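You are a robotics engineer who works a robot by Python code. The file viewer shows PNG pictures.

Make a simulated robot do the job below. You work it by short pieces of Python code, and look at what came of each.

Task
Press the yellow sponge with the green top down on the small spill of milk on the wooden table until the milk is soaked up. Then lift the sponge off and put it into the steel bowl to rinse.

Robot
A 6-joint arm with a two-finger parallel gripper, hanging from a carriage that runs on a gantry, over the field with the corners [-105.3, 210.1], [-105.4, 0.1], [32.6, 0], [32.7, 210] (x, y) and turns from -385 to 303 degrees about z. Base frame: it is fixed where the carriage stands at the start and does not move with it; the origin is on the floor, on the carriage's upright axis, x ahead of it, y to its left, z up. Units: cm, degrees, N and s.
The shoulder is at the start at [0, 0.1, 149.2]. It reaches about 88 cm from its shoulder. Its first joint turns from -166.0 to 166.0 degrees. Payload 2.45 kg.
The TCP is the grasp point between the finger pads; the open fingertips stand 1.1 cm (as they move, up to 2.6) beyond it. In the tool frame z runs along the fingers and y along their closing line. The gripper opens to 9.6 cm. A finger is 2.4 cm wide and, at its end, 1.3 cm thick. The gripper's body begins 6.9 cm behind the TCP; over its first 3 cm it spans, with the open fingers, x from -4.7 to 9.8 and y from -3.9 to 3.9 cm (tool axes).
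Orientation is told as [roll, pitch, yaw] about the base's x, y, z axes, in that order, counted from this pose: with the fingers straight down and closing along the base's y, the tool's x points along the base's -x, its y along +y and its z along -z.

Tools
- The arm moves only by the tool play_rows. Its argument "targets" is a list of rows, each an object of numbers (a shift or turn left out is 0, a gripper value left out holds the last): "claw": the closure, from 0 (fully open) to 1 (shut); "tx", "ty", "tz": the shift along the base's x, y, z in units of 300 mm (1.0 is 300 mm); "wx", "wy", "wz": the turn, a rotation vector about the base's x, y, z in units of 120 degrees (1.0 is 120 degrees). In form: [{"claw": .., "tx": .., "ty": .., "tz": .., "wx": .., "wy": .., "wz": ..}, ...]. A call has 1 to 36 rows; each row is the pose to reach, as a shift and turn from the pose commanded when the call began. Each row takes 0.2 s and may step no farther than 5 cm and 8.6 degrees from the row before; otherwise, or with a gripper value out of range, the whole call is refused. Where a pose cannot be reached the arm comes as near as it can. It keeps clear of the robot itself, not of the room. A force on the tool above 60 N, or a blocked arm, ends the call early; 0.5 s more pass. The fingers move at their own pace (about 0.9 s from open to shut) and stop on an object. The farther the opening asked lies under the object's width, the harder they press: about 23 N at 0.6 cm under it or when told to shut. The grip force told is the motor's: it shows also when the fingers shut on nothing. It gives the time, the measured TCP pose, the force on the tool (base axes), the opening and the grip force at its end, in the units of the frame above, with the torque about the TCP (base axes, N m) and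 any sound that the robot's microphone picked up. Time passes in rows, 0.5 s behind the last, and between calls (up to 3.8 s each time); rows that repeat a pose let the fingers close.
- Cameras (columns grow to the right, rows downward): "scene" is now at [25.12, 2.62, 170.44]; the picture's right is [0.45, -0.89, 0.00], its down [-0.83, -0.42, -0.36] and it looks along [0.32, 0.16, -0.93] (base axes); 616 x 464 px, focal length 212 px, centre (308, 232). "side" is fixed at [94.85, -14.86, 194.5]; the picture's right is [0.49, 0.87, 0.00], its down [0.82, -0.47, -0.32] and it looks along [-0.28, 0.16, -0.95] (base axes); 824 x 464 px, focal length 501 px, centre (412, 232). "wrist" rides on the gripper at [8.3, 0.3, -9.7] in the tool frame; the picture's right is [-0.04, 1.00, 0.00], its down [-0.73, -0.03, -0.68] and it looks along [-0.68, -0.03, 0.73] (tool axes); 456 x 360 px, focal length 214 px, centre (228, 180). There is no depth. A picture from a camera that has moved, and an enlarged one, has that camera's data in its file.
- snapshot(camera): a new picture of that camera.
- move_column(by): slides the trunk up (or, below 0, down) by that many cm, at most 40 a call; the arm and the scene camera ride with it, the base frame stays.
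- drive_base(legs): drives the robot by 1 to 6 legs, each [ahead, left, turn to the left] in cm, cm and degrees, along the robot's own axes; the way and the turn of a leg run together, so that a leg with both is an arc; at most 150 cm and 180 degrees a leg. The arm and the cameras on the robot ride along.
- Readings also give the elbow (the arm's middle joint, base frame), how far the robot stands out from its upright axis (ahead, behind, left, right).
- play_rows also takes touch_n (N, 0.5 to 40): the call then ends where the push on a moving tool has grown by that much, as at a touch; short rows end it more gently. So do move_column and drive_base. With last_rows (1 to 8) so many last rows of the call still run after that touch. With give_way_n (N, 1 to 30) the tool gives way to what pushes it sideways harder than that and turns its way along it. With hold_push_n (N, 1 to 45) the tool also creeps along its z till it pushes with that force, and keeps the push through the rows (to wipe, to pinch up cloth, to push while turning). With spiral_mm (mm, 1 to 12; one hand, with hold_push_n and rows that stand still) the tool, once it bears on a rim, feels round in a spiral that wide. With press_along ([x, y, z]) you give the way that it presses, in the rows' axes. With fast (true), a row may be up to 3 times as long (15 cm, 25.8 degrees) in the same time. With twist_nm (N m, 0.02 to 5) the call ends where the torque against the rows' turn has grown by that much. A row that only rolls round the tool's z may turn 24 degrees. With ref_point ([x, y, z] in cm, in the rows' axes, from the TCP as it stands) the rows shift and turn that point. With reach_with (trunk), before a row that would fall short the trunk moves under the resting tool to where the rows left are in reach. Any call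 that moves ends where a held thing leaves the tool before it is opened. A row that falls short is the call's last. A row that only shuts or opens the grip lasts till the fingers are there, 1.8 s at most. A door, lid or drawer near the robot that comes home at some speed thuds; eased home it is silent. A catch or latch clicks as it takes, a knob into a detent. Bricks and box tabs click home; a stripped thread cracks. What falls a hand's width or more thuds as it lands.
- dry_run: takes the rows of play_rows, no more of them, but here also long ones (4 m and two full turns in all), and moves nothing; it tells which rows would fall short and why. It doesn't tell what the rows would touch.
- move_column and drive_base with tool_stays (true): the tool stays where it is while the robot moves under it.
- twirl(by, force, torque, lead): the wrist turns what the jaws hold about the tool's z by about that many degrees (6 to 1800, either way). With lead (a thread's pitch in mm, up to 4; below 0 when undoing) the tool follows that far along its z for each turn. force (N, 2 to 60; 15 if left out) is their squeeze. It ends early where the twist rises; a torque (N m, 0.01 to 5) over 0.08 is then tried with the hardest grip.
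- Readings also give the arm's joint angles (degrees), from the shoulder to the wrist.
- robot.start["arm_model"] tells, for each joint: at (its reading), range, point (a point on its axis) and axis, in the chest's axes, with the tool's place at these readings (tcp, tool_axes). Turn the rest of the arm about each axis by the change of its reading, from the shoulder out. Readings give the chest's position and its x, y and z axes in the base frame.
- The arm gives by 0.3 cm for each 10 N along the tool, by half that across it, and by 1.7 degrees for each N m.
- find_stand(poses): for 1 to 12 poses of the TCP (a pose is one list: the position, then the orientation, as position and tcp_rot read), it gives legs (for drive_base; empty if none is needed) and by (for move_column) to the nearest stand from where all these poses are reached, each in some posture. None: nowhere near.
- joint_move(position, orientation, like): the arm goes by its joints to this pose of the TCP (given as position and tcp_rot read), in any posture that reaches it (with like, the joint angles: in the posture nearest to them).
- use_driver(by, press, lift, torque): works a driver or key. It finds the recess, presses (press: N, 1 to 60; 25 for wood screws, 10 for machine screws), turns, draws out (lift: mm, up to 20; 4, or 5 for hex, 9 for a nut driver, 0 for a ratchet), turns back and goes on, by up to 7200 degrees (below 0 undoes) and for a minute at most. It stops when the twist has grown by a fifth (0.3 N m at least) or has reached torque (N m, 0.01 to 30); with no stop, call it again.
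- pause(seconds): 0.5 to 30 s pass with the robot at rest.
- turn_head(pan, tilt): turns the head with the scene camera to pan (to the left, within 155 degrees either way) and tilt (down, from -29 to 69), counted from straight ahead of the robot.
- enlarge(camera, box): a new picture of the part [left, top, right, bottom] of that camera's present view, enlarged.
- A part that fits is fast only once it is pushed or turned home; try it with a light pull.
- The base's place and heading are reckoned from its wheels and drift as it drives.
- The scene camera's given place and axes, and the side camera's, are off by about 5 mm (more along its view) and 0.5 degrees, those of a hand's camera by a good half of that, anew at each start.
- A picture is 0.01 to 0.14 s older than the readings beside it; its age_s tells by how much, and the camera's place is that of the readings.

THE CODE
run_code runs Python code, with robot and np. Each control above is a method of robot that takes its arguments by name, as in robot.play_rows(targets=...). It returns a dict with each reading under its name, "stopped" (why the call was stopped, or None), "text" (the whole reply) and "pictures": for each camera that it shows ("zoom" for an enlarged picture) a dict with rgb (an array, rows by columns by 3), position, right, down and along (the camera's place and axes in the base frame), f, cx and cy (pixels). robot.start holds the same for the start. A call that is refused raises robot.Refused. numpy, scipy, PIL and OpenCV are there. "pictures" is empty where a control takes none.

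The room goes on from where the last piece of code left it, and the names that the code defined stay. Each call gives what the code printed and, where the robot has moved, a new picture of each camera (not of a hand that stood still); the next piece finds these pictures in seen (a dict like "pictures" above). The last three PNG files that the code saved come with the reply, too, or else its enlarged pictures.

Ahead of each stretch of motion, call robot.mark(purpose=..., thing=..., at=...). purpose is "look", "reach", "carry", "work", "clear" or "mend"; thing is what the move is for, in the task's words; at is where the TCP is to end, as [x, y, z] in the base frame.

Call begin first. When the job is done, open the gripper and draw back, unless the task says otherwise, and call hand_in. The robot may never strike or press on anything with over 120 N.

Request:
begin()

```text
The code runs in /workdir/runs/start0.
time: 0.0
position: [41.43, -19.39, 104.34]
tcp_rot: [-0.1, 0.0, 0.0]
contact_force: [-1.0, 0.3, -0.1]
wrist_torque: [0.03, -0.04, 0.03]
finger_gap: 9.61
gripper_force: 0.0
joint angles: [25.1, 21.7, 0.0, 91.9, 0.0, -113.6, -25.1]
elbow: [14.83, -7.2, 117.73]
trunk travel left (down, up): [-44.6, 15.6]
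robot x, y, heading: [-0.04, 0.25, 0.5]
stands out: [46.5, 9.4, 13.0, 26.4]
chest position: [0.07, 0.06, 149.28]
chest axes: [[1.0, 0.0, 0.0], [0.0, 1.0, 0.0], [0.0, 0.0, 1.0]]
head pan, tilt: [26.7, 68.8]
at 0 s; pictures: scene, wrist, side
```

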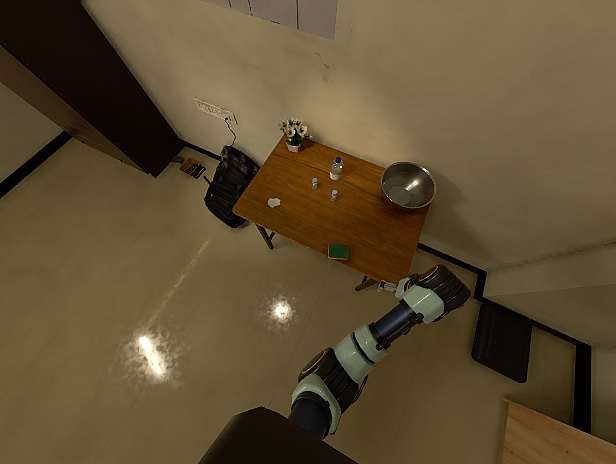

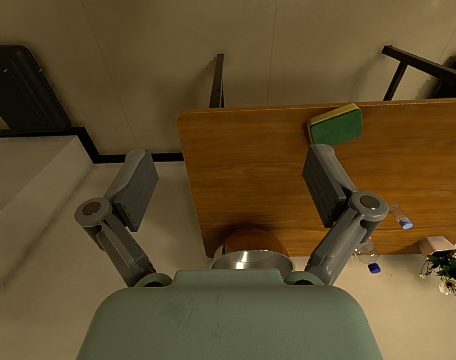

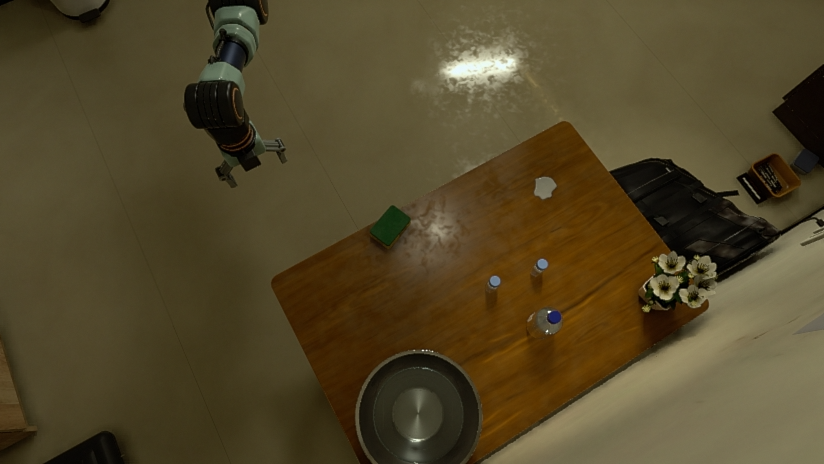

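```python
from PIL import Image
S=robot.start
for k,v in S.items():
    if k not in('pictures','text'): print(k,v)
for c,p in S['pictures'].items():
    print(c,{k:v for k,v in p.items() if k!='rgb'})
z1=robot.enlarge(camera='side',box=[350,190,430,270])['pictures']['zoom']
z2=robot.enlarge(camera='scene',box=[314,228,364,278])['pictures']['zoom']
z3=robot.enlarge(camera='wrist',box=[290,85,380,165])['pictures']['zoom']
for z in(z1,z2,z3): print({k:(v if k!='rgb' else v.shape) for k,v in z.items()})
```

```text
stopped None
time 0.0
position [41.43, -19.39, 104.34]
tcp_rot [-0.1, 0.0, 0.0]
contact_force [-1.0, 0.3, -0.1]
wrist_torque [0.03, -0.04, 0.03]
finger_gap 9.61
gripper_force 0.0
joint angles [25.1, 21.7, 0.0, 91.9, 0.0, -113.6, -25.1]
elbow [14.83, -7.2, 117.73]
trunk travel left (down, up) [-44.6, 15.6]
robot x, y, heading [-0.04, 0.25, 0.5]
stands out [46.5, 9.4, 13.0, 26.4]
chest position [0.07, 0.06, 149.28]
chest axes [[1.0, 0.0, 0.0], [0.0, 1.0, 0.0], [0.0, 0.0, 1.0]]
head pan, tilt [26.7, 68.8]
arm_model {'at': [25.11, 21.72, 0.0, 91.91, 0.0, -113.64, -25.11], 'range': [[-164.0, 164.0], [-66.0, 124.0], [0.0, 0.0], [2.0, 147.0], [-164.0, 164.0], [-115.0, 55.0], [-172.0, 172.0]], 'point': [[0.0, 0.0, 10.09], [0.0, 0.0, 0.0], [3.56, -1.67, -9.86], [14.93, -7.0, -31.54], [24.32, -11.4, -30.98], [41.47, -19.44, -22.69], [41.47, -19.44, -29.69]], 'axis': [[0.0, 0.0, -1.0], [-0.4244, -0.9055, 0.0], [0.0, 0.0, 0.0], [-0.4244, -0.9055, 0.0], [0.8295, -0.3888, 0.4009], [-0.4244, -0.9055, 0.0], [-0.0001, 0.0, -1.0]], 'slides': [False, False, False, False, False, False, False], 'tcp': [41.47, -19.44, -44.85], 'tool_axes': [[-1.0, 0.0001, 0.0001], [0.0001, 1.0, 0.0], [-0.0001, 0.0, -1.0]]}
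scene {'position': array([ 25.12,   2.62, 170.44]), 'right': array([ 0.4486, -0.8937,  0.    ]), 'down': array([-0.833 , -0.4181, -0.3624]), 'along': array([ 0.3238,  0.1626, -0.932 ]), 'f': 211.5, 'cx': 308.0, 'cy': 232.0, 'age_s': 0.041}
wrist {'position': array([ 33.36, -19.17, 114.24]), 'right': array([ 0.0397,  0.9992, -0.0023]), 'down': array([ 0.7349, -0.0276,  0.6776]), 'along': array([ 0.677 , -0.0286, -0.7354]), 'f': 213.6, 'cx': 228.0, 'cy': 180.0, 'age_s': 0.014}
side {'position': array([ 94.85, -14.86, 194.5 ]), 'right': array([0.4937, 0.8696, 0.    ]), 'down': array([ 0.8236, -0.4675, -0.3211]), 'along': array([-0.2793,  0.1585, -0.947 ]), 'f': 500.8, 'cx': 412.0, 'cy': 232.0, 'age_s': 0.016}
{'position': array([ 94.85, -14.86, 194.5 ]), 'right': array([0.4937, 0.8696, 0.    ]), 'down': array([ 0.8236, -0.4675, -0.3211]), 'along': array([-0.2793,  0.1585, -0.947 ]), 'f': 2904.7, 'cx': 539.6, 'cy': 243.6, 'age_s': 0.016, 'rgb': (464, 824, 3)}
{'position': array([ 25.12,   2.62, 170.44]), 'right': array([ 0.4486, -0.8937,  0.    ]), 'down': array([-0.833 , -0.4181, -0.3624]), 'along': array([ 0.3238,  0.1626, -0.932 ]), 'f': 1962.3, 'cx': 20.3, 'cy': 37.1, 'age_s': 0.041, 'rgb': (464, 616, 3)}
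{'position': array([ 33.36, -19.17, 114.24]), 'right': array([ 0.0397,  0.9992, -0.0023]), 'down': array([ 0.7349, -0.0276,  0.6776]), 'along': array([ 0.677 , -0.0286, -0.7354]), 'f': 961.1, 'cx': -253.5, 'cy': 427.5, 'age_s': 0.014, 'rgb': (360, 456, 3)}
at 0 s; pictures: 002_zoom.png, 003_zoom.png, 004_zoom.png
```

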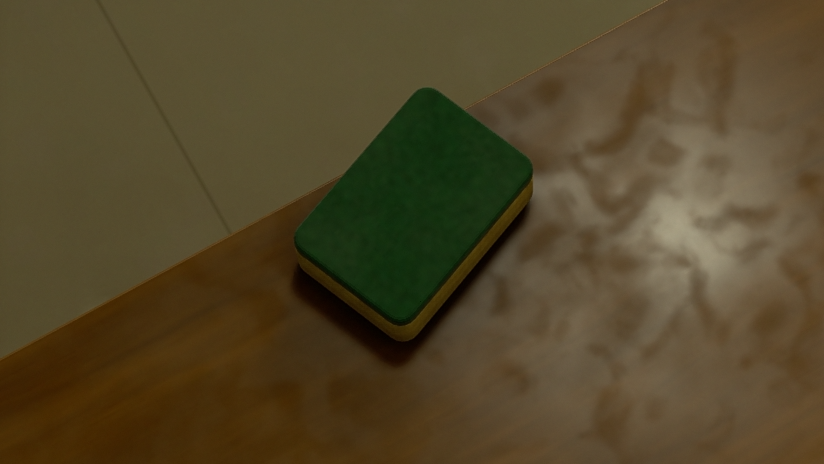

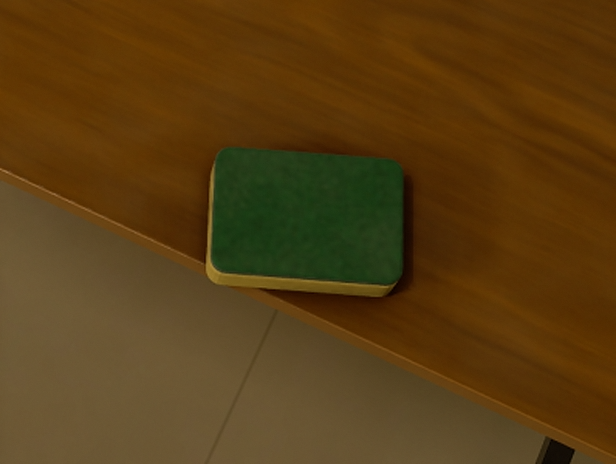

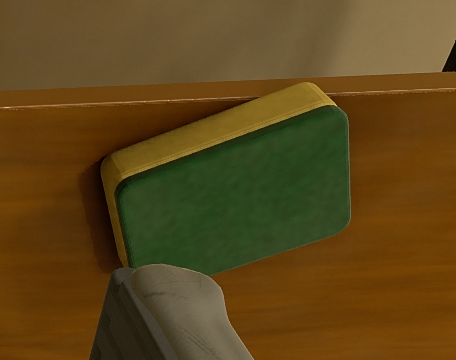

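```python
def ray(p,u,v):
    d=p['along']+p['right']*(u-p['cx'])/p['f']+p['down']*(v-p['cy'])/p['f']
    return np.array(p['position'],float),d/np.linalg.norm(d)
def tri(*obs):
    A=np.zeros((3,3));b=np.zeros(3);rs=[]
    for p,u,v in obs:
        o,d=ray(p,u,v);M=np.eye(3)-np.outer(d,d);A+=M;b+=M@o;rs.append((o,M))
    x=np.linalg.solve(A,b)
    return x.round(2),[round(float(np.linalg.norm(M@(x-o))),2) for o,M in rs]
def onz(p,u,v,z):
    o,d=ray(p,u,v);return (o+d*(z-o[2])/d[2]).round(2)
def proj(p,x):
    r=np.array(x)-p['position'];w=r@p['along']
    return np.array([p['cx']+p['f']*(r@p['right'])/w,p['cy']+p['f']*(r@p['down'])/w]).round(1)
P0=S['pictures']
# top corners (virtual sharp corners)
print('A',tri((z1,426,81),(z2,209,273),(z3,347,101)))
print('B',tri((z1,540,168),(z2,216,146),(z3,353,230)))
print('C',tri((z1,403,331),(z2,404,159)))
print('D',tri((z1,288,244),(z2,404,286),(z3,113,181)))
sc,wr,si=P0['scene'],P0['wrist'],P0['side']
print('table',tri((si,270,279),(wr,176,111)))
print('table',tri((si,568,119),(sc,232,210)))
print('milk',tri((si,545,187),(sc,274,202.5)))
m1=robot.enlarge(camera='side',box=[505,148,585,228])['pictures']['zoom']
m2=robot.enlarge(camera='scene',box=[224,168,304,238])['pictures']['zoom']
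```

```text
A (array([51.  ,  4.73, 76.11]), [0.39, 0.45, 0.18])
B (array([57.04,  7.11, 76.33]), [0.46, 0.49, 0.14])
C (array([60.57, -1.6 , 76.1 ]), [0.46, 0.46])
D (array([54.6 , -4.05, 75.88]), [0.41, 0.38, 0.03])
table (array([ 52.19, -31.03,  72.4 ]), [0.32, 0.32])
table (array([51.93, 59.12, 74.07]), [0.27, 0.27])
milk (array([65.54, 42.4 , 73.4 ]), [0.33, 0.33])
at 0 s; pictures: 005_zoom.png, 006_zoom.png
```

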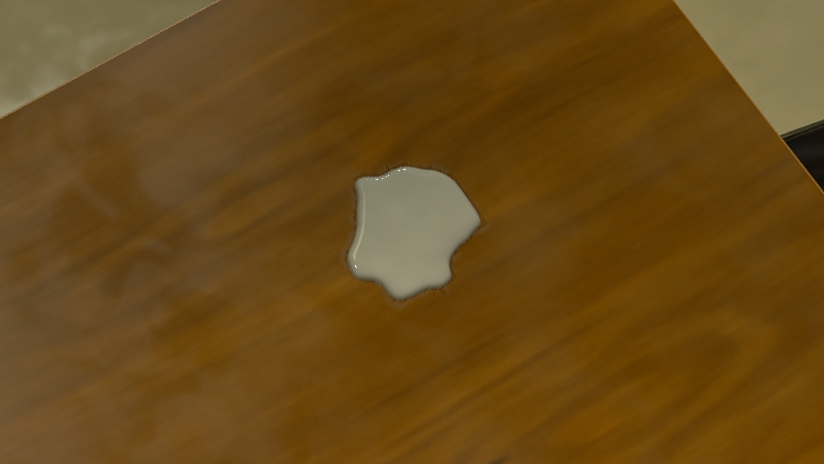

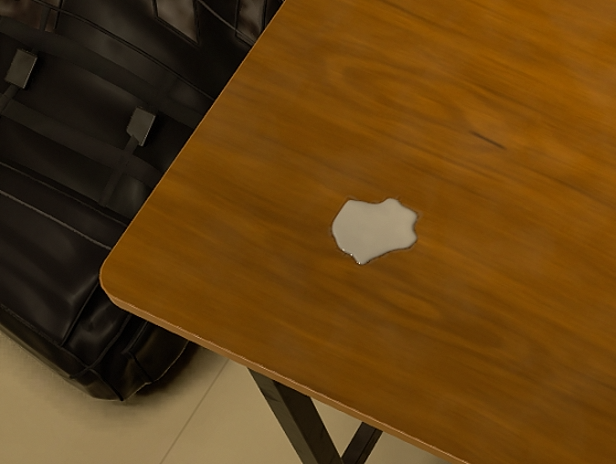

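```python
b1=robot.enlarge(camera='side',box=[330,334,510,464])['pictures']['zoom']
b2=robot.enlarge(camera='scene',box=[364,150,454,225])['pictures']['zoom']
b3=robot.enlarge(camera='wrist',box=[190,200,310,290])['pictures']['zoom']
```

```text
at 0 s; pictures: 007_zoom.png, 008_zoom.png, 009_zoom.png
```

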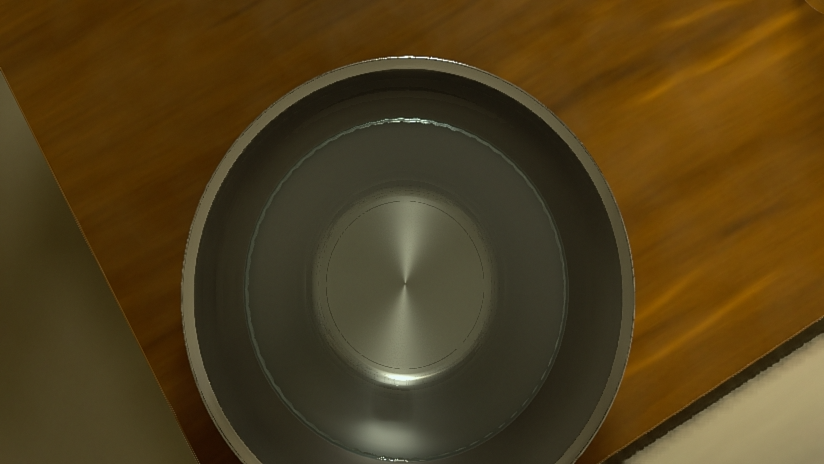

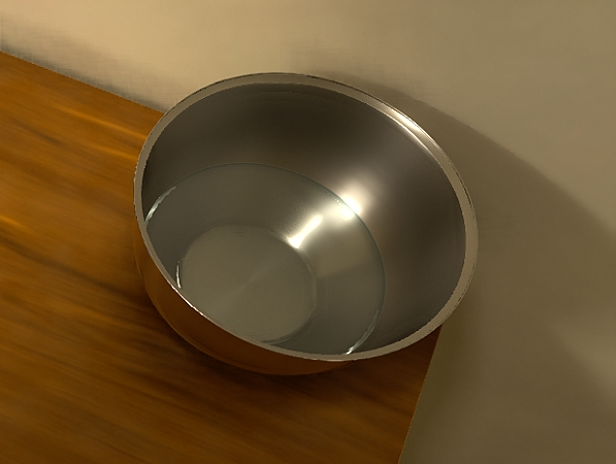

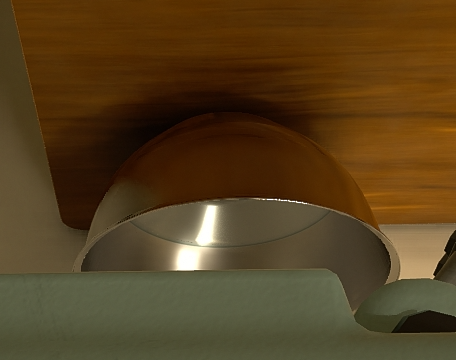

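```python
from scipy.optimize import least_squares
def fitcirc(obs,x0):
    def res(x):
        return [np.linalg.norm(onz2(p,u,v,x[2])[:2]-x[:2])-x[3] for p,u,v in obs]
    r=least_squares(res,x0);return r.x.round(2),np.round(r.fun,2)
def onz2(p,u,v,z):
    o,d=ray(p,u,v);return (o+d*(z-o[2])/d[2])
rim=[(b1,408,56),(b1,181,290),(b1,634,290),(b1,250,126),(b1,570,130),(b1,232,459),(b1,585,458),
     (b2,280,72),(b2,134,190),(b2,478,240),(b2,335,361),(b2,200,316),(b2,420,127),(b2,440,323)]
print('rim',fitcirc(rim,[98,-14,85,13]))
print('rim3',fitcirc(rim+[(b3,228,197),(b3,76,262),(b3,399,265),(b3,330,207),(b3,130,217)],[98,-14,85,13]))
wat=[(b1,408,119),(b1,247,290),(b1,568,290),(b1,400,461),(b2,235,163),(b2,384,285),(b2,350,351),(b2,149,215),(b2,345,205)]
print('water',fitcirc(wat,[98,-14,80,10]))
print('bottom centre',tri((b1,405,284),(b2,247,285)))
for a,b in [((482,222),(348,199)),((357,180),(361,265)),((349,266),(414,244)),((397,300),(417,214)),((450,280),(391,198))]:
    print('milk',tri((m1,*a),(m2,*b)),onz(m1,*a,73.3),onz(m2,*b,73.3))
out=[(357,180),(380,177),(404,167),(440,171),(460,187),(482,222),(452,257),(450,282),(397,300),(378,281),(350,268),(357,230)]
MO=np.array([onz(m1,*a,73.3) for a in out]);print(MO,MO.min(0),MO.max(0))
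print('sponge bottom A',tri((z2,207,282),(z3,312,79)),'D',tri((z1,296,265),(z2,390,298),(z3,98,159)))
for nm,a,b in [('bottle',(554,317),(338,160)),('small1',(494.5,282),(334.5,191.5)),('small2',(542,264),(314.5,180))]:
    print(nm,tri((si,*a),(sc,*b)))
```

```text
rim (array([ 97.9 , -14.55,  85.13,  13.02]), array([ 0.03,  0.39, -0.39,  0.19, -0.27,  0.6 ,  0.01,  0.34,  0.32,
       -0.38, -0.32,  0.14, -0.1 , -0.56]))
rim3 (array([ 97.83, -14.55,  85.33,  12.96]), array([ 0.01,  0.4 , -0.32,  0.16, -0.25,  0.65,  0.11,  0.3 ,  0.42,
       -0.41, -0.21,  0.29, -0.18, -0.52, -0.08, -0.08, -0.17, -0.12,
        0.01]))
water (array([ 97.89, -14.34,  77.35,   9.89]), array([-0.11,  0.48, -0.48,  0.18,  0.33, -0.24, -0.28,  0.27, -0.14]))
bottom centre (array([ 97.8 , -14.52,  74.27]), [0.41, 0.41])
milk (array([66.91, 45.48, 73.33]), [0.47, 0.47]) [66.92 44.98 73.3 ] [67.04 46.01 73.3 ]
milk (array([62.34, 41.7 , 73.23]), [0.42, 0.42]) [62.38 41.21 73.3 ] [62.41 42.12 73.3 ]
milk (array([65.75, 38.9 , 73.36]), [0.39, 0.39]) [65.74 38.5  73.3 ] [65.87 39.35 73.3 ]
milk (array([68.18, 39.95, 73.32]), [0.46, 0.46]) [68.18 39.45 73.3 ] [68.31 40.45 73.3 ]
milk (array([68.55, 42.55, 73.29]), [0.42, 0.42]) [68.56 42.08 73.3 ] [68.65 43.   73.3 ]
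[[62.38 41.21 73.3 ]
 [62.77 42.21 73.3 ]
 [62.9  43.45 73.3 ]
 [63.88 44.77 73.3 ]
 [64.99 45.11 73.3 ]
 [66.92 44.98 73.3 ]
 [67.67 42.81 73.3 ]
 [68.64 42.03 73.3 ]
 [68.18 39.45 73.3 ]
 [66.99 39.23 73.3 ]
 [65.84 38.49 73.3 ]
 [64.44 39.81 73.3 ]] [62.38 38.49 73.3 ] [68.64 45.11 73.3 ]
sponge bottom A (array([51.65,  5.11, 72.38]), [0.19, 0.19]) D (array([54.72, -3.92, 73.24]), [0.45, 0.46, 0.16])
bottle (array([94.95, 20.8 , 86.11]), [0.39, 0.39])
small1 (array([81.41, 15.63, 80.14]), [0.68, 0.68])
small2 (array([83.22, 27.65, 79.9 ]), [0.51, 0.51])
at 0 s; pictures: none, as the robot has not moved
```

```python
for a in range(-30,91,10):
    d=np.array([np.cos(np.radians(a)),np.sin(np.radians(a))]);s=MO[:,:2]@d
    print('short axis',a,'yaw',a-90,'width',round(np.ptp(s),2))
poses=[[55.8,1.55,86,0,0,-68],[55.8,1.55,76.5,0,0,-68],[65.5,42.3,76,0,0,-68],[65.5,42.3,88,0,0,-68],[97.8,-14.5,94,0,0,-68],[97.8,-14.5,78,0,0,-68]]
r=robot.find_stand(poses=poses);print(r['text'])
r=robot.find_stand(poses=poses[:4]);print(r['text'])
r=robot.find_stand(poses=poses[:2]);print(r['text'])
r=robot.find_stand(poses=poses[4:]);print(r['text'])
```

```text
short axis -30 yaw -120 width 6.57
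short axis -20 yaw -110 width 6.33
short axis -10 yaw -100 width 6.02
short axis 0 yaw -90 width 6.26
short axis 10 yaw -80 width 6.31
short axis 20 yaw -70 width 6.16
short axis 30 yaw -60 width 5.83
short axis 40 yaw -50 width 5.9
short axis 50 yaw -40 width 5.81
short axis 60 yaw -30 width 6.16
short axis 70 yaw -20 width 6.47
short axis 80 yaw -10 width 6.58
short axis 90 yaw 0 width 6.62
legs: None
by: None
legs: [[32.3, 22.5, 0.0]]
by: -10.0
legs: [[22.56, -0.01, 0.0]]
by: -10.0
legs: None
by: None
at 0 s; pictures: scene, wrist, side
```

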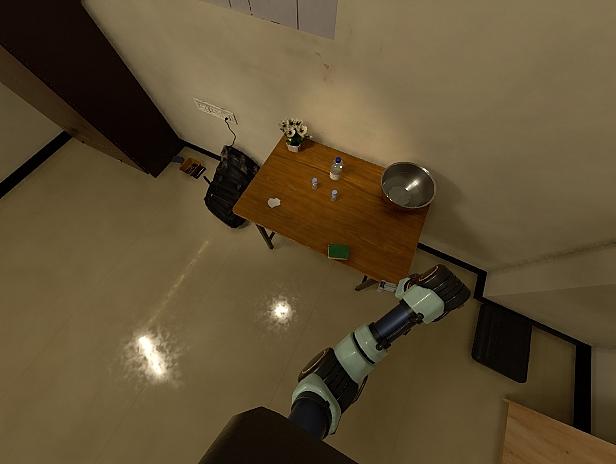

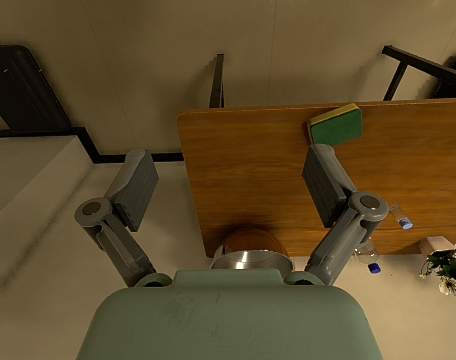

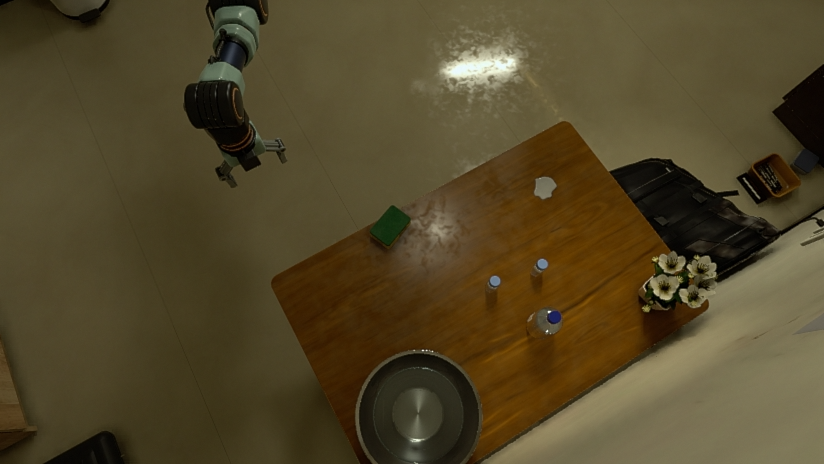

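```python
from scipy.spatial.transform import Rotation as Rot, Slerp
from scipy.interpolate import PchipInterpolator
AM=S['arm_model']
def E(rpy): return Rot.from_euler('xyz',rpy,degrees=True)
R0=np.diag([-1.,1,-1])
def fk(q):
    R=np.eye(3);t=np.zeros(3);pts=[]
    for i in range(7):
        p=np.array(AM['point'][i]);a=np.array(AM['axis'][i]);pts.append(R@p+t)
        Ri=Rot.from_rotvec(a*np.radians(q[i]-AM['at'][i])).as_matrix()
        t=t+R@(p-Ri@p);R=R@Ri
    return R@np.array(AM['tcp'])+t,R,pts
def ik(pos,rot,chest,q0=None):
    idx=[0,1,3,4,5,6]
    def full(x):
        q=np.zeros(7);q[idx]=x;return q
    def res(x):
        p,R,_=fk(full(x));return np.r_[p+chest-pos,30*Rot.from_matrix(R@rot.as_matrix().T).as_rotvec()]
    lo=np.array(AM['range'])[idx,0];hi=np.array(AM['range'])[idx,1]
    r=least_squares(res,np.array(AM['at'] if q0 is None else q0)[idx],bounds=(lo,hi))
    q=full(r.x);return q.round(0),round(float(np.linalg.norm(r.fun)),2),(fk(q)[2][3]+chest).round(0)
def lean(deg,az=-16):
    return Rot.from_rotvec(np.radians(deg)*np.array([np.sin(np.radians(az)),-np.cos(np.radians(az)),0]))
print(ik(np.array([55.8,1.55,98]),E([0,0,-68]),np.array([0,0,149.2])))
print(ik(np.array([55.8,1.55,98]),E([0,0,-68]),np.array([32,4,149.2])))
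ch=np.array([32,4,133.2])
for p,r in [([55.8,1.55,82],E([0,0,-68])),([55.8,1.55,76.5],E([0,0,-68])),([60,20,83],E([0,0,-60])),([65.5,42.3,82],E([0,0,-55])),([65.5,42.3,75.5],E([0,0,-55])),
            ([72,10,90],lean(10)*E([0,0,-60])),([84,-8,93],lean(15)*E([0,0,-60])),([96.5,-14.1,92],lean(17)*E([0,0,-60]))]:
    print(p,ik(np.array(p),r,ch))
def rows_to(p0,r0,pts,rots,n,claw=None):
    P=np.array([p0]+list(pts),float)
    W=np.array([[0,0,0]]+[(r*r0.inv()).as_rotvec(degrees=True) for r in rots])
    s=np.r_[0,np.cumsum(np.linalg.norm(np.diff(P,axis=0),axis=1)+1e-6)];s/=s[-1]
    fp=PchipInterpolator(s,P);fw=PchipInterpolator(s,W);rows=[]
    for i in range(1,n+1):
        t=i/n;u=3*t*t-2*t**3;d=(fp(u)-P[0])/30;w=fw(u)/120
        row=dict(tx=float(d[0]),ty=float(d[1]),tz=float(d[2]),wx=float(w[0]),wy=float(w[1]),wz=float(w[2]))
        if claw is not None: row['claw']=float(claw)
        rows.append(row)
    return rows
rows=rows_to(S['position'],E([0,0,0]),[[55.8,1.55,98]],[E([0,0,-68])],13)
print(robot.dry_run(targets=rows)['text'])
```

```text
(array([ -2.,  40.,   0.,  49.,   0., -89.,  70.]), 0.0, array([ 25.,   1., 124.]))
(array([   6.,  -16.,    0.,  124.,    0., -108.,   62.]), 0.0, array([ 26.,   5., 114.]))
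[55.8, 1.55, 82] (array([   6.,  -16.,    0.,  124.,    0., -108.,   62.]), 0.0, array([26.,  5., 98.]))
[55.8, 1.55, 76.5] (array([  6., -17.,   0., 114.,   0., -98.,  62.]), 0.0, array([25.,  5., 98.]))
[60, 20, 83] (array([ -30.,   -2.,    0.,  113.,    0., -111.,   90.]), 0.0, array([34.,  5., 98.]))
[65.5, 42.3, 82] (array([-49.,  29.,   0.,  68.,   0., -97., 104.]), 0.0, array([ 45.,  19., 104.]))
[65.5, 42.3, 75.5] (array([-49.,  30.,   0.,  54.,   0., -84., 104.]), 0.0, array([ 46.,  20., 104.]))
[72, 10, 90] (array([ -11.,    9.,    0.,  113.,   -5., -113.,   69.]), 0.0, array([41.,  6., 99.]))
[84, -8, 93] (array([  13.,   27.,    0.,   92.,   -1., -103.,   47.]), 0.0, array([ 51.,  -0., 103.]))
[96.5, -14.1, 92] (array([ 16.,  51.,   0.,  44.,  -0., -79.,  44.]), 0.0, array([ 61.,  -4., 114.]))
every row is in reach
at 0 s; pictures: scene, wrist, side
```

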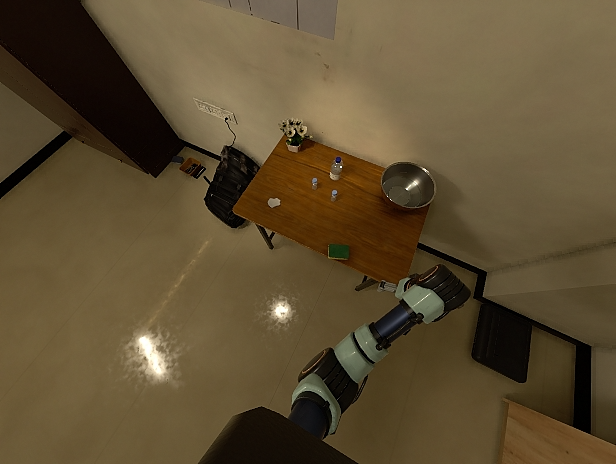

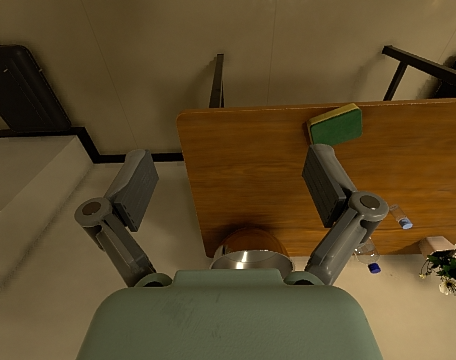

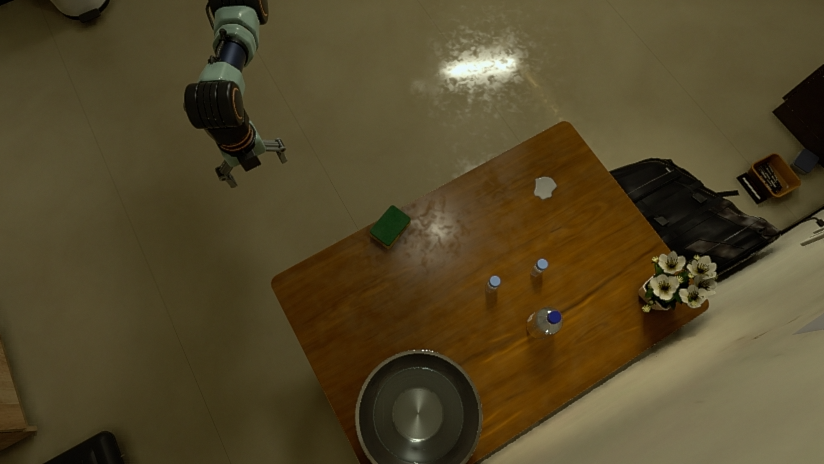

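```python
def show(r):
    for k in ('stopped','time','position','tcp_rot','contact_force','wrist_torque','finger_gap','gripper_force','joint angles','robot x, y, heading','chest position'): print(k,r.get(k),end='; ')
    print()
robot.mark(purpose='reach',thing='yellow sponge with the green top',at=[55.8,1.55,76.5])
r1=robot.play_rows(targets=rows);print(r1['text'])
if r1['stopped'] is None:
    r=robot.drive_base(legs=[[32,3.6,0]],tool_stays=True);print(r['text'])
```

```text
time: 3.0
position: [55.76, 1.55, 98.09]
tcp_rot: [-0.2, -0.1, -68.0]
contact_force: [0.5, -0.1, -0.6]
wrist_torque: [-0.01, -0.01, -0.03]
finger_gap: 9.61
gripper_force: 0.1
joint angles: [-1.6, 40.1, 0.0, 48.6, -0.2, -88.9, 69.7]
elbow: [25.48, 0.91, 124.57]
joints allow a turn about the tool's z of: [100.0, -240.0]
trunk travel left (down, up): [-44.6, 15.6]
robot x, y, heading: [-0.04, 0.25, 0.5]
stands out: [62.5, 9.4, 13.0, 9.9]
chest position: [0.08, 0.07, 149.28]
chest axes: [[1.0, 0.0, 0.0001], [0.0, 1.0, 0.0001], [-0.0001, -0.0001, 1.0]]
head pan, tilt: [26.7, 68.8]
time: 10.1
position: [56.1, 1.54, 98.11]
tcp_rot: [-0.1, 0.0, -67.9]
contact_force: [0.5, -0.1, 0.3]
wrist_torque: [-0.02, -0.02, -0.03]
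finger_gap: 9.61
gripper_force: 0.1
joint angles: [5.1, -15.7, 0.0, 124.0, -0.2, -108.4, 62.9]
elbow: [26.13, 4.19, 114.26]
trunk travel left (down, up): [-44.6, 15.6]
robot x, y, heading: [32.52, 3.6, 0.1]
stands out: [31.2, 12.6, 13.0, 9.9]
chest position: [32.17, 3.69, 149.31]
chest axes: [[1.0, 0.0015, -0.0001], [-0.0015, 1.0, 0.0], [0.0001, 0.0, 1.0]]
head pan, tilt: [26.7, 68.8]
at 10 s; pictures: scene, wrist, side
```

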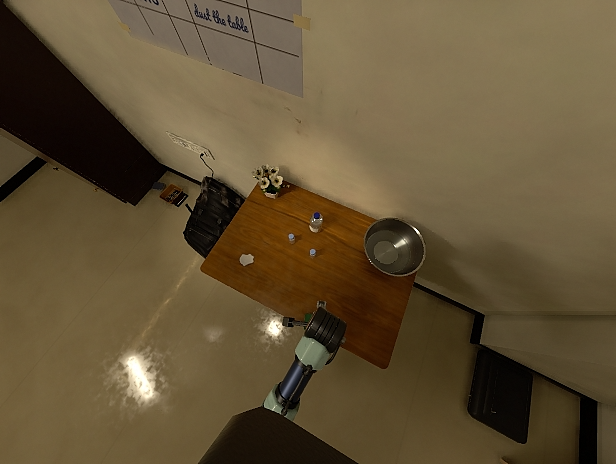

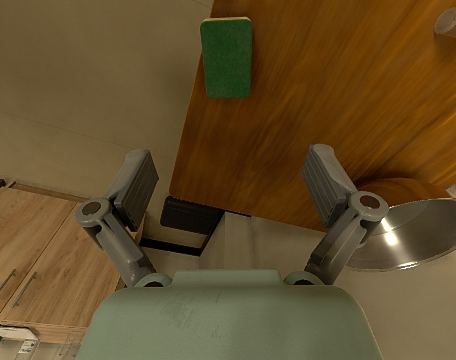

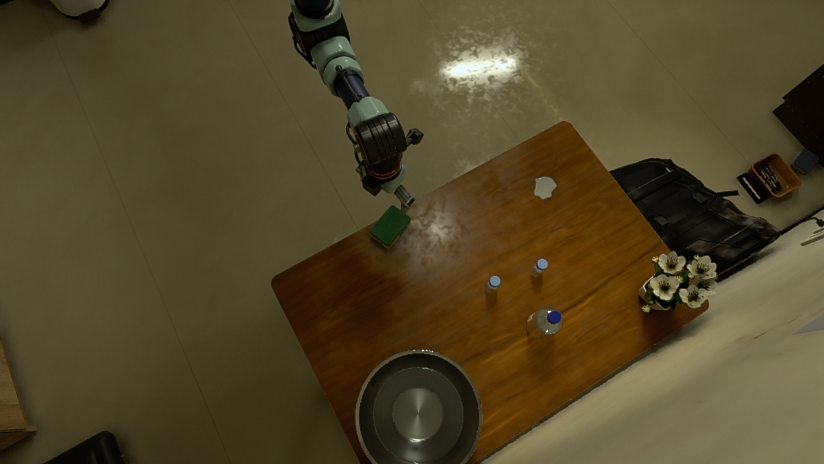

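```python
seen1=dict(seen)
w1=robot.enlarge(camera='wrist',box=[160,5,296,112])['pictures']['zoom']
r=robot.move_column(by=-16);show(r)
w2=robot.enlarge(camera='wrist',box=[120,0,345,178])['pictures']['zoom']
```

```text
stopped None; time 12.5; position [56.16, 1.49, 82.06]; tcp_rot [-0.1, 0.0, -67.9]; contact_force [0.2, -0.8, 0.1]; wrist_torque [-0.04, -0.02, 0.0]; finger_gap 9.61; gripper_force 0.2; joint angles [5.1, -15.6, 0.0, 124.1, -0.2, -108.5, 62.9]; robot x, y, heading [32.53, 3.6, 0.1]; chest position [32.37, 3.65, 133.23];
at 13 s; pictures: scene, wrist, side, 020_zoom.png, 022_zoom.png
```

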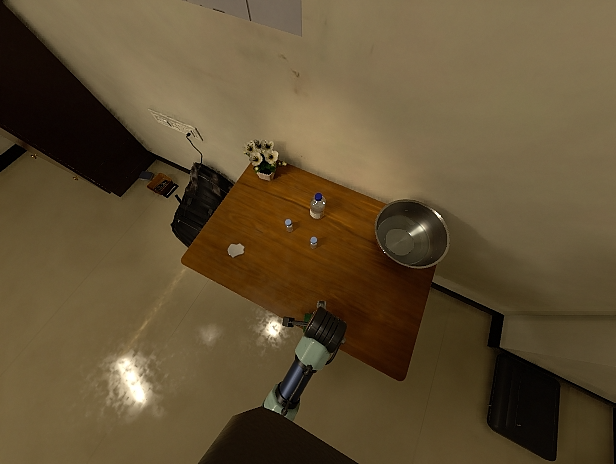

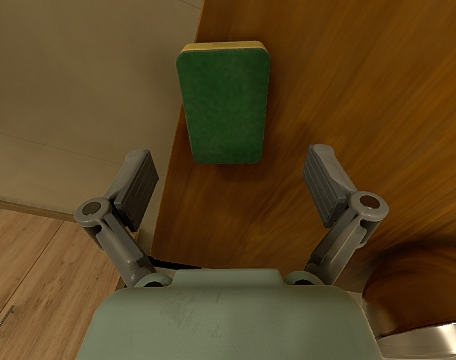

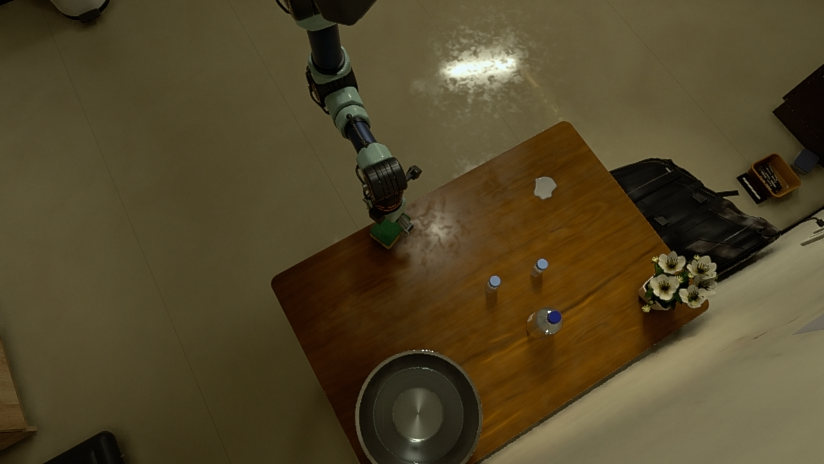

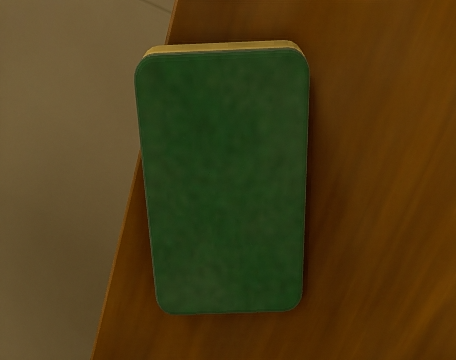

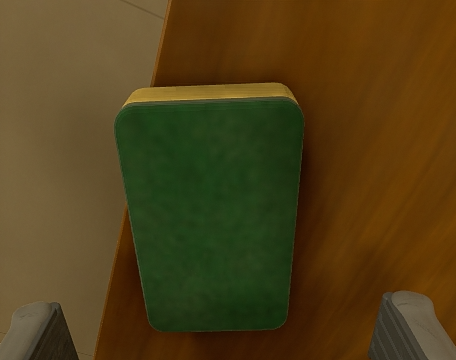

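```python
seen2=dict(seen)
cs=[]
for nm,a,b in [('A',(133,56),(112,108)),('B',(310,50),(305,99)),('C',(302,311),(287,329)),('D',(157,315),(149,333))]:
    x=tri((w1,*a),(w2,*b));cs.append(x[0]);print(nm,x,onz(w2,*b,76.1))
cs=np.array(cs);print(cs.mean(0),np.linalg.norm(cs-np.roll(cs,1,0),axis=1))
d=(cs[0]-cs[3])+(cs[1]-cs[2]);print(np.degrees(np.arctan2(d[1],d[0])))
print('bottom',tri((w1,147,46),(w2,131,89)),tri((w1,298,40),(w2,286,82)))
for z in (72.8,73.2,73.6): print(z,onz(w2,208,85,z),onz(w2,208,100,75.8))
print('TCP in picture',proj(seen['wrist'],r['position']))
Rt=E(r['tcp_rot']).as_matrix()@R0
for y in(-4.8,4.8):
    for x in (1.2,-1.2): print(proj(seen['wrist'],np.array(r['position'])+Rt@[x,y,1.1]))
m3=robot.enlarge(camera='scene',box=[196,220,276,280])['pictures']['zoom']
w3=robot.enlarge(camera='wrist',box=[110,90,350,280])['pictures']['zoom']
```

```text
A (array([51.31,  4.81, 76.22]), [0.03, 0.03]) [51.27  4.79 76.1 ]
B (array([57.39,  6.95, 74.53]), [0.03, 0.03]) [57.01  7.13 76.1 ]
C (array([60.78, -1.73, 75.71]), [0.04, 0.04]) [60.57 -1.49 76.1 ]
D (array([54.65, -3.98, 76.01]), [0.06, 0.06]) [54.58 -3.92 76.1 ]
[56.0325  1.5125 75.6175] [9.40551966 6.66349008 9.39291754 6.5367729 ]
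111.06827267736651
bottom (array([51.55,  4.96, 73.83]), [0.06, 0.06]) (array([57.16,  6.82, 71.27]), [0.07, 0.07])
72.8 [54.11  5.86 72.8 ] [54.13  5.99 75.8 ]
73.2 [54.09  5.93 73.2 ] [54.13  5.99 75.8 ]
73.6 [54.08  6.   73.6 ] [54.13  5.99 75.8 ]
TCP in picture [228.2 168. ]
[148.4 143.6]
[158.7 173.4]
[308.2 138.2]
[300.5 169.1]
at 13 s; pictures: 024_zoom.png, 025_zoom.png
```

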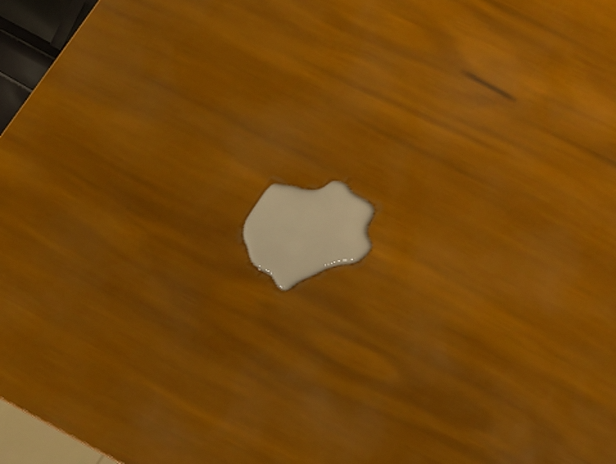

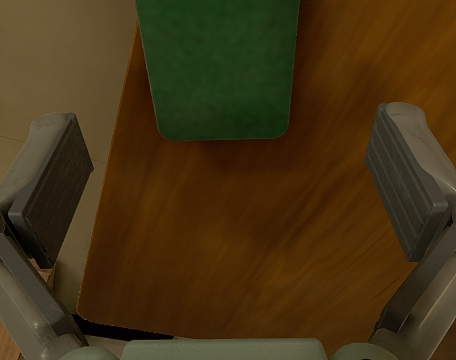

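```python
cur=r
g=[55.9,1.58,76.4]
robot.mark(purpose='reach',thing='yellow sponge with the green top',at=g)
rows=rows_to(cur['position'],E([0,0,-67.9]),[g],[E([0,0,-68.2])],6)
for i,row in enumerate(rows): row['claw']=0.12*(i+1)/6
rows+= [dict(rows[-1],claw=0.43)]
r=robot.play_rows(targets=rows);print(r['text'])
w4=robot.enlarge(camera='wrist',box=[110,80,350,270])['pictures']['zoom']
s4=robot.enlarge(camera='side',box=[350,185,430,265])['pictures']['zoom']
```

```text
time: 14.7
position: [55.94, 1.52, 76.53]
tcp_rot: [-0.3, 0.0, -68.4]
contact_force: [-0.4, 0.2, 3.3]
wrist_torque: [-0.01, 0.05, -0.02]
finger_gap: 5.58
gripper_force: 3.7
joint angles: [4.8, -16.9, 0.0, 114.4, -0.2, -97.8, 63.7]
elbow: [25.55, 4.27, 98.39]
joints allow a turn about the tool's z of: [100.0, -230.0]
trunk travel left (down, up): [-28.6, 31.6]
robot x, y, heading: [32.53, 3.6, 0.1]
stands out: [31.2, 12.6, 13.0, 9.9]
chest position: [32.37, 3.65, 133.23]
chest axes: [[1.0, 0.0015, 0.0], [-0.0015, 1.0, 0.0], [0.0, 0.0, 1.0]]
head pan, tilt: [26.7, 68.8]
at 15 s; pictures: scene, wrist, side, 027_zoom.png, 028_zoom.png
```

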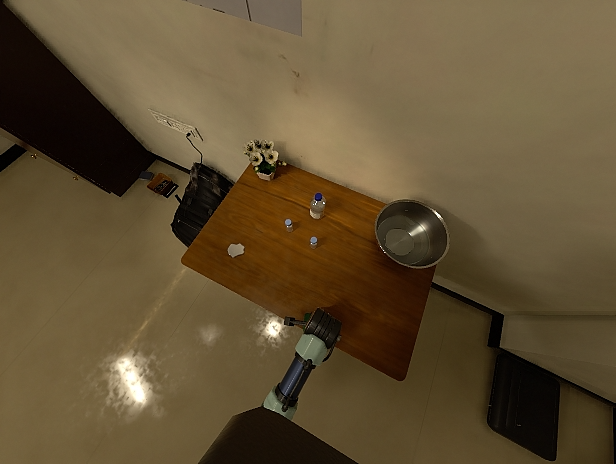

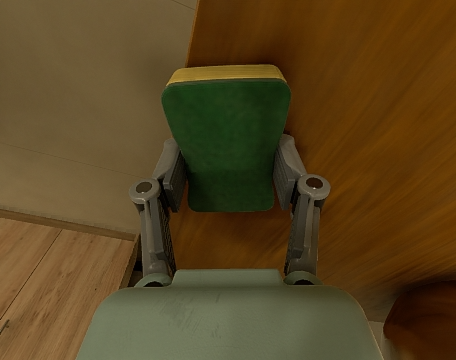

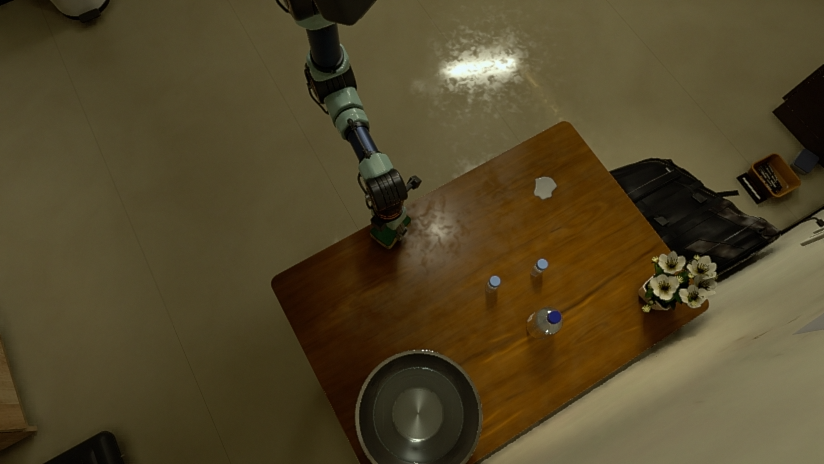

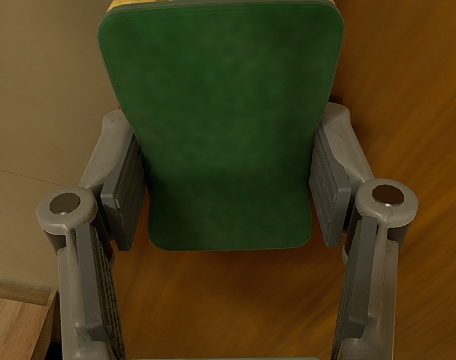

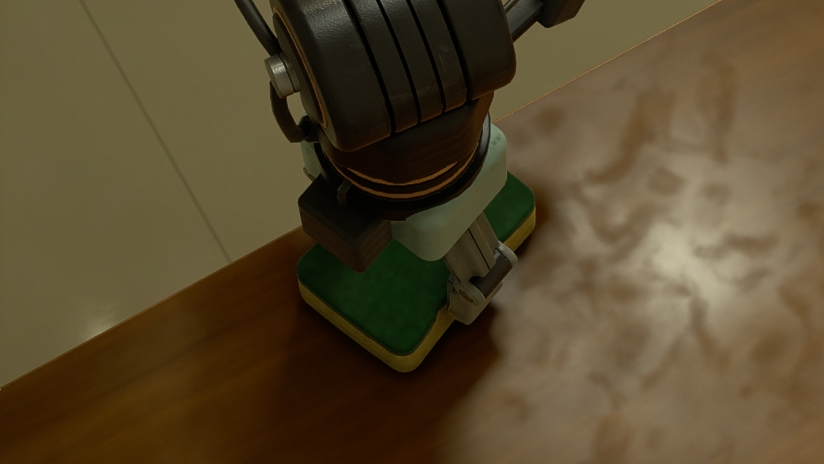

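```python
cur=r
out3=[(273,183),(312,189),(337,181),(374,207),(367,230),(370,252),(355,263),(318,272),(284,290),(270,276),(252,263),(244,232)]
M3=np.array([onz(m3,*a,73.1) for a in out3])
M1=np.array([onz(m1,*a,73.1) for a in out])+[0.1,0.45,0]
def box(M,yaw):
    a=np.radians(yaw+90);B=np.array([[np.cos(a),np.sin(a)],[-np.sin(a),np.cos(a)]]);s=M[:,:2]@B.T
    return (((s.min(0)+s.max(0))/2)@B).round(2),np.ptp(s,axis=0).round(2)
for yaw in(-68,-60,-56,-45): print(yaw,box(M1,yaw),box(M3,yaw))
c=box(M1,-58)[0]
rows=rows_to(cur['position'],E([0,0,-68.2]),[[56.1,2.3,80.2],[57.5,8,82.3],[61,23,84],[c[0],c[1],82]],[E([0,0,y]) for y in(-68.2,-66.5,-63,-58)],16)
print(robot.dry_run(targets=rows)['text'])
print(np.array([[x['tx'],x['ty'],x['tz']] for x in rows]).round(3)*30)
```

```text
-68 (array([65.46, 42.4 ]), array([6.12, 6.58])) (array([65.72, 42.58]), array([6.01, 6.73]))
-60 (array([65.47, 42.31]), array([5.83, 6.78])) (array([65.73, 42.61]), array([5.83, 6.66]))
-56 (array([65.59, 42.32]), array([5.88, 6.83])) (array([65.85, 42.62]), array([5.88, 6.71]))
-45 (array([65.88, 42.46]), array([5.88, 6.82])) (array([66.16, 42.74]), array([5.88, 6.69]))
every row is in reach
[[0.000e+00 3.000e-02 6.300e-01]
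 [6.000e-02 2.700e-01 2.250e+00]
 [2.100e-01 9.600e-01 3.900e+00]
 [8.100e-01 3.390e+00 5.070e+00]
 [1.680e+00 6.990e+00 5.880e+00]
 [2.550e+00 1.065e+01 6.510e+00]
 [3.480e+00 1.464e+01 7.050e+00]
 [4.440e+00 1.878e+01 7.410e+00]
 [5.400e+00 2.289e+01 7.470e+00]
 [6.330e+00 2.688e+01 7.320e+00]
 [7.200e+00 3.057e+01 7.080e+00]
 [7.980e+00 3.390e+01 6.690e+00]
 [8.640e+00 3.672e+01 6.270e+00]
 [9.150e+00 3.891e+01 5.880e+00]
 [9.480e+00 4.029e+01 5.580e+00]
 [9.600e+00 4.080e+01 5.460e+00]]
at 15 s; pictures: scene, wrist, side
```

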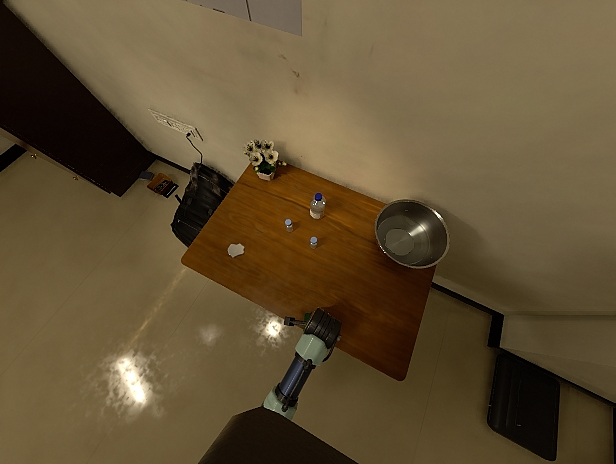

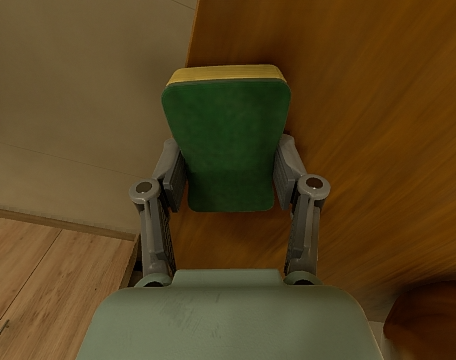

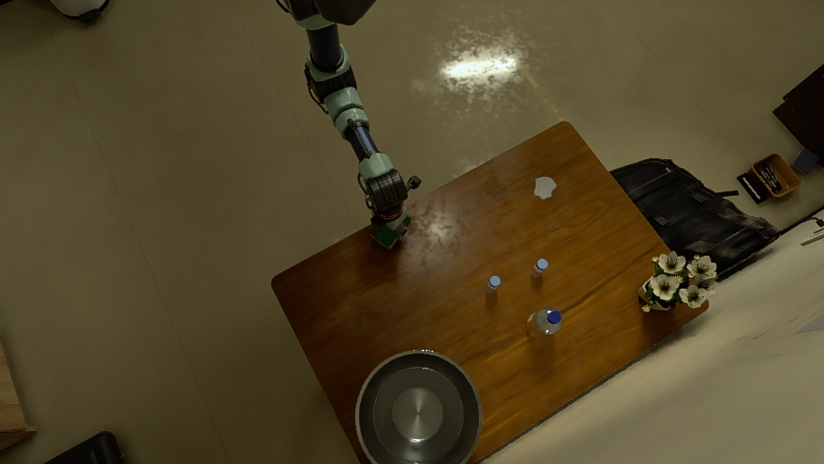

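```python
robot.mark(purpose='carry',thing='yellow sponge with the green top',at=[65.6,42.4,77.5])
rows=rows_to(cur['position'],E([0,0,-68.2]),[[56.1,2.3,80.2],[57.5,8,82.3],[61.3,22,84],[65.2,38,82.5]],[E([0,0,y]) for y in(-68.2,-66.5,-63,-59)],15)
r=robot.play_rows(targets=rows);show(r)
w5=robot.enlarge(camera='wrist',box=[150,0,340,150])['pictures']['zoom']
s5=robot.enlarge(camera='side',box=[480,140,580,230])['pictures']['zoom']
```

```text
stopped None; time 18.2; position [65.19, 38.04, 82.61]; tcp_rot [-0.2, 0.0, -58.9]; contact_force [-0.4, 0.3, -0.5]; wrist_torque [-0.01, 0.02, 0.01]; finger_gap 5.57; gripper_force 3.4; joint angles [-46.1, 22.9, 0.0, 78.9, 0.1, -102.1, 105.1]; robot x, y, heading [32.53, 3.6, 0.1]; chest position [32.37, 3.65, 133.23];
at 18 s; pictures: scene, wrist, side, 033_zoom.png, 034_zoom.png
```

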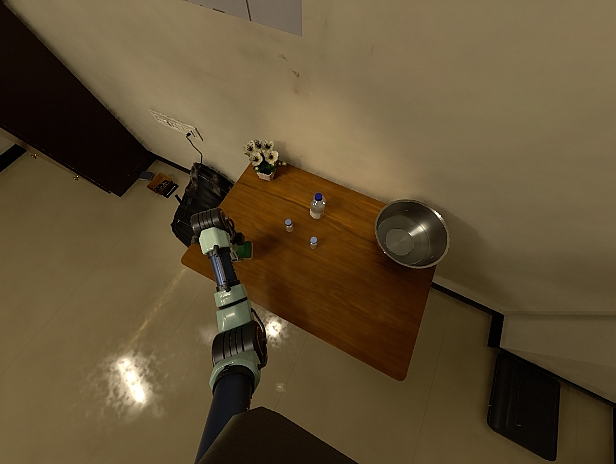

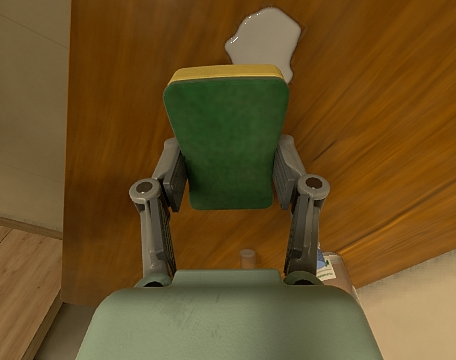

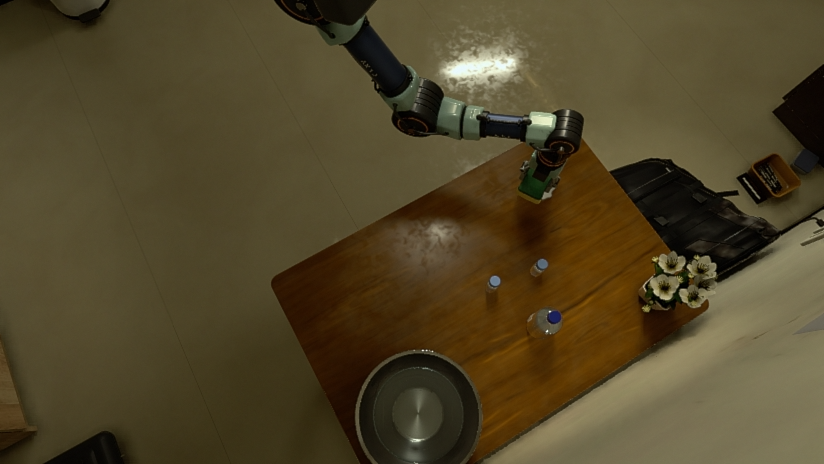

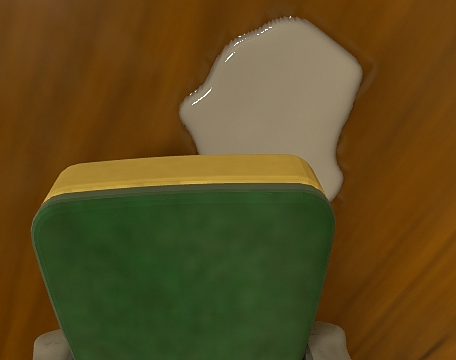

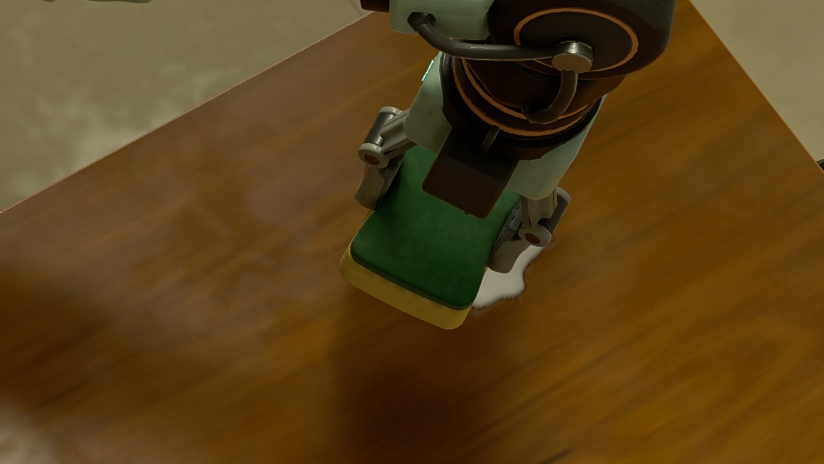

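```python
cur=r
for a,i in [((180,108),0),((363,70),5),((343,183),7),((336,152),6),((300,17),4)]:
    print(onz(w5,*a,73.1),M1[i])
print('sponge top corners in hand')
ws=seen['wrist'];Rt=E(cur['tcp_rot']).as_matrix()@R0
for a in [(161,83),(292,79),(272,208),(190,211)]:
    print((Rt.T@(onz(ws,*a,cur['position'][2]-0.75)-cur['position'])).round(2))
```

```text
[62.79 41.96 73.1 ] [62.42 41.76 73.1 ]
[67.26 45.59 73.1 ] [66.97 45.53 73.1 ]
[68.91 42.74 73.1 ] [68.69 42.57 73.1 ]
[68.04 43.4  73.1 ] [67.73 43.35 73.1 ]
[64.77 45.68 73.1 ] [65.04 45.65 73.1 ]
sponge top corners in hand
[ 4.79 -2.92  0.76]
[4.73 3.23 0.74]
[-4.6   3.25  0.74]
[-4.74 -3.07  0.76]
at 18 s; pictures: none, as the robot has not moved
```

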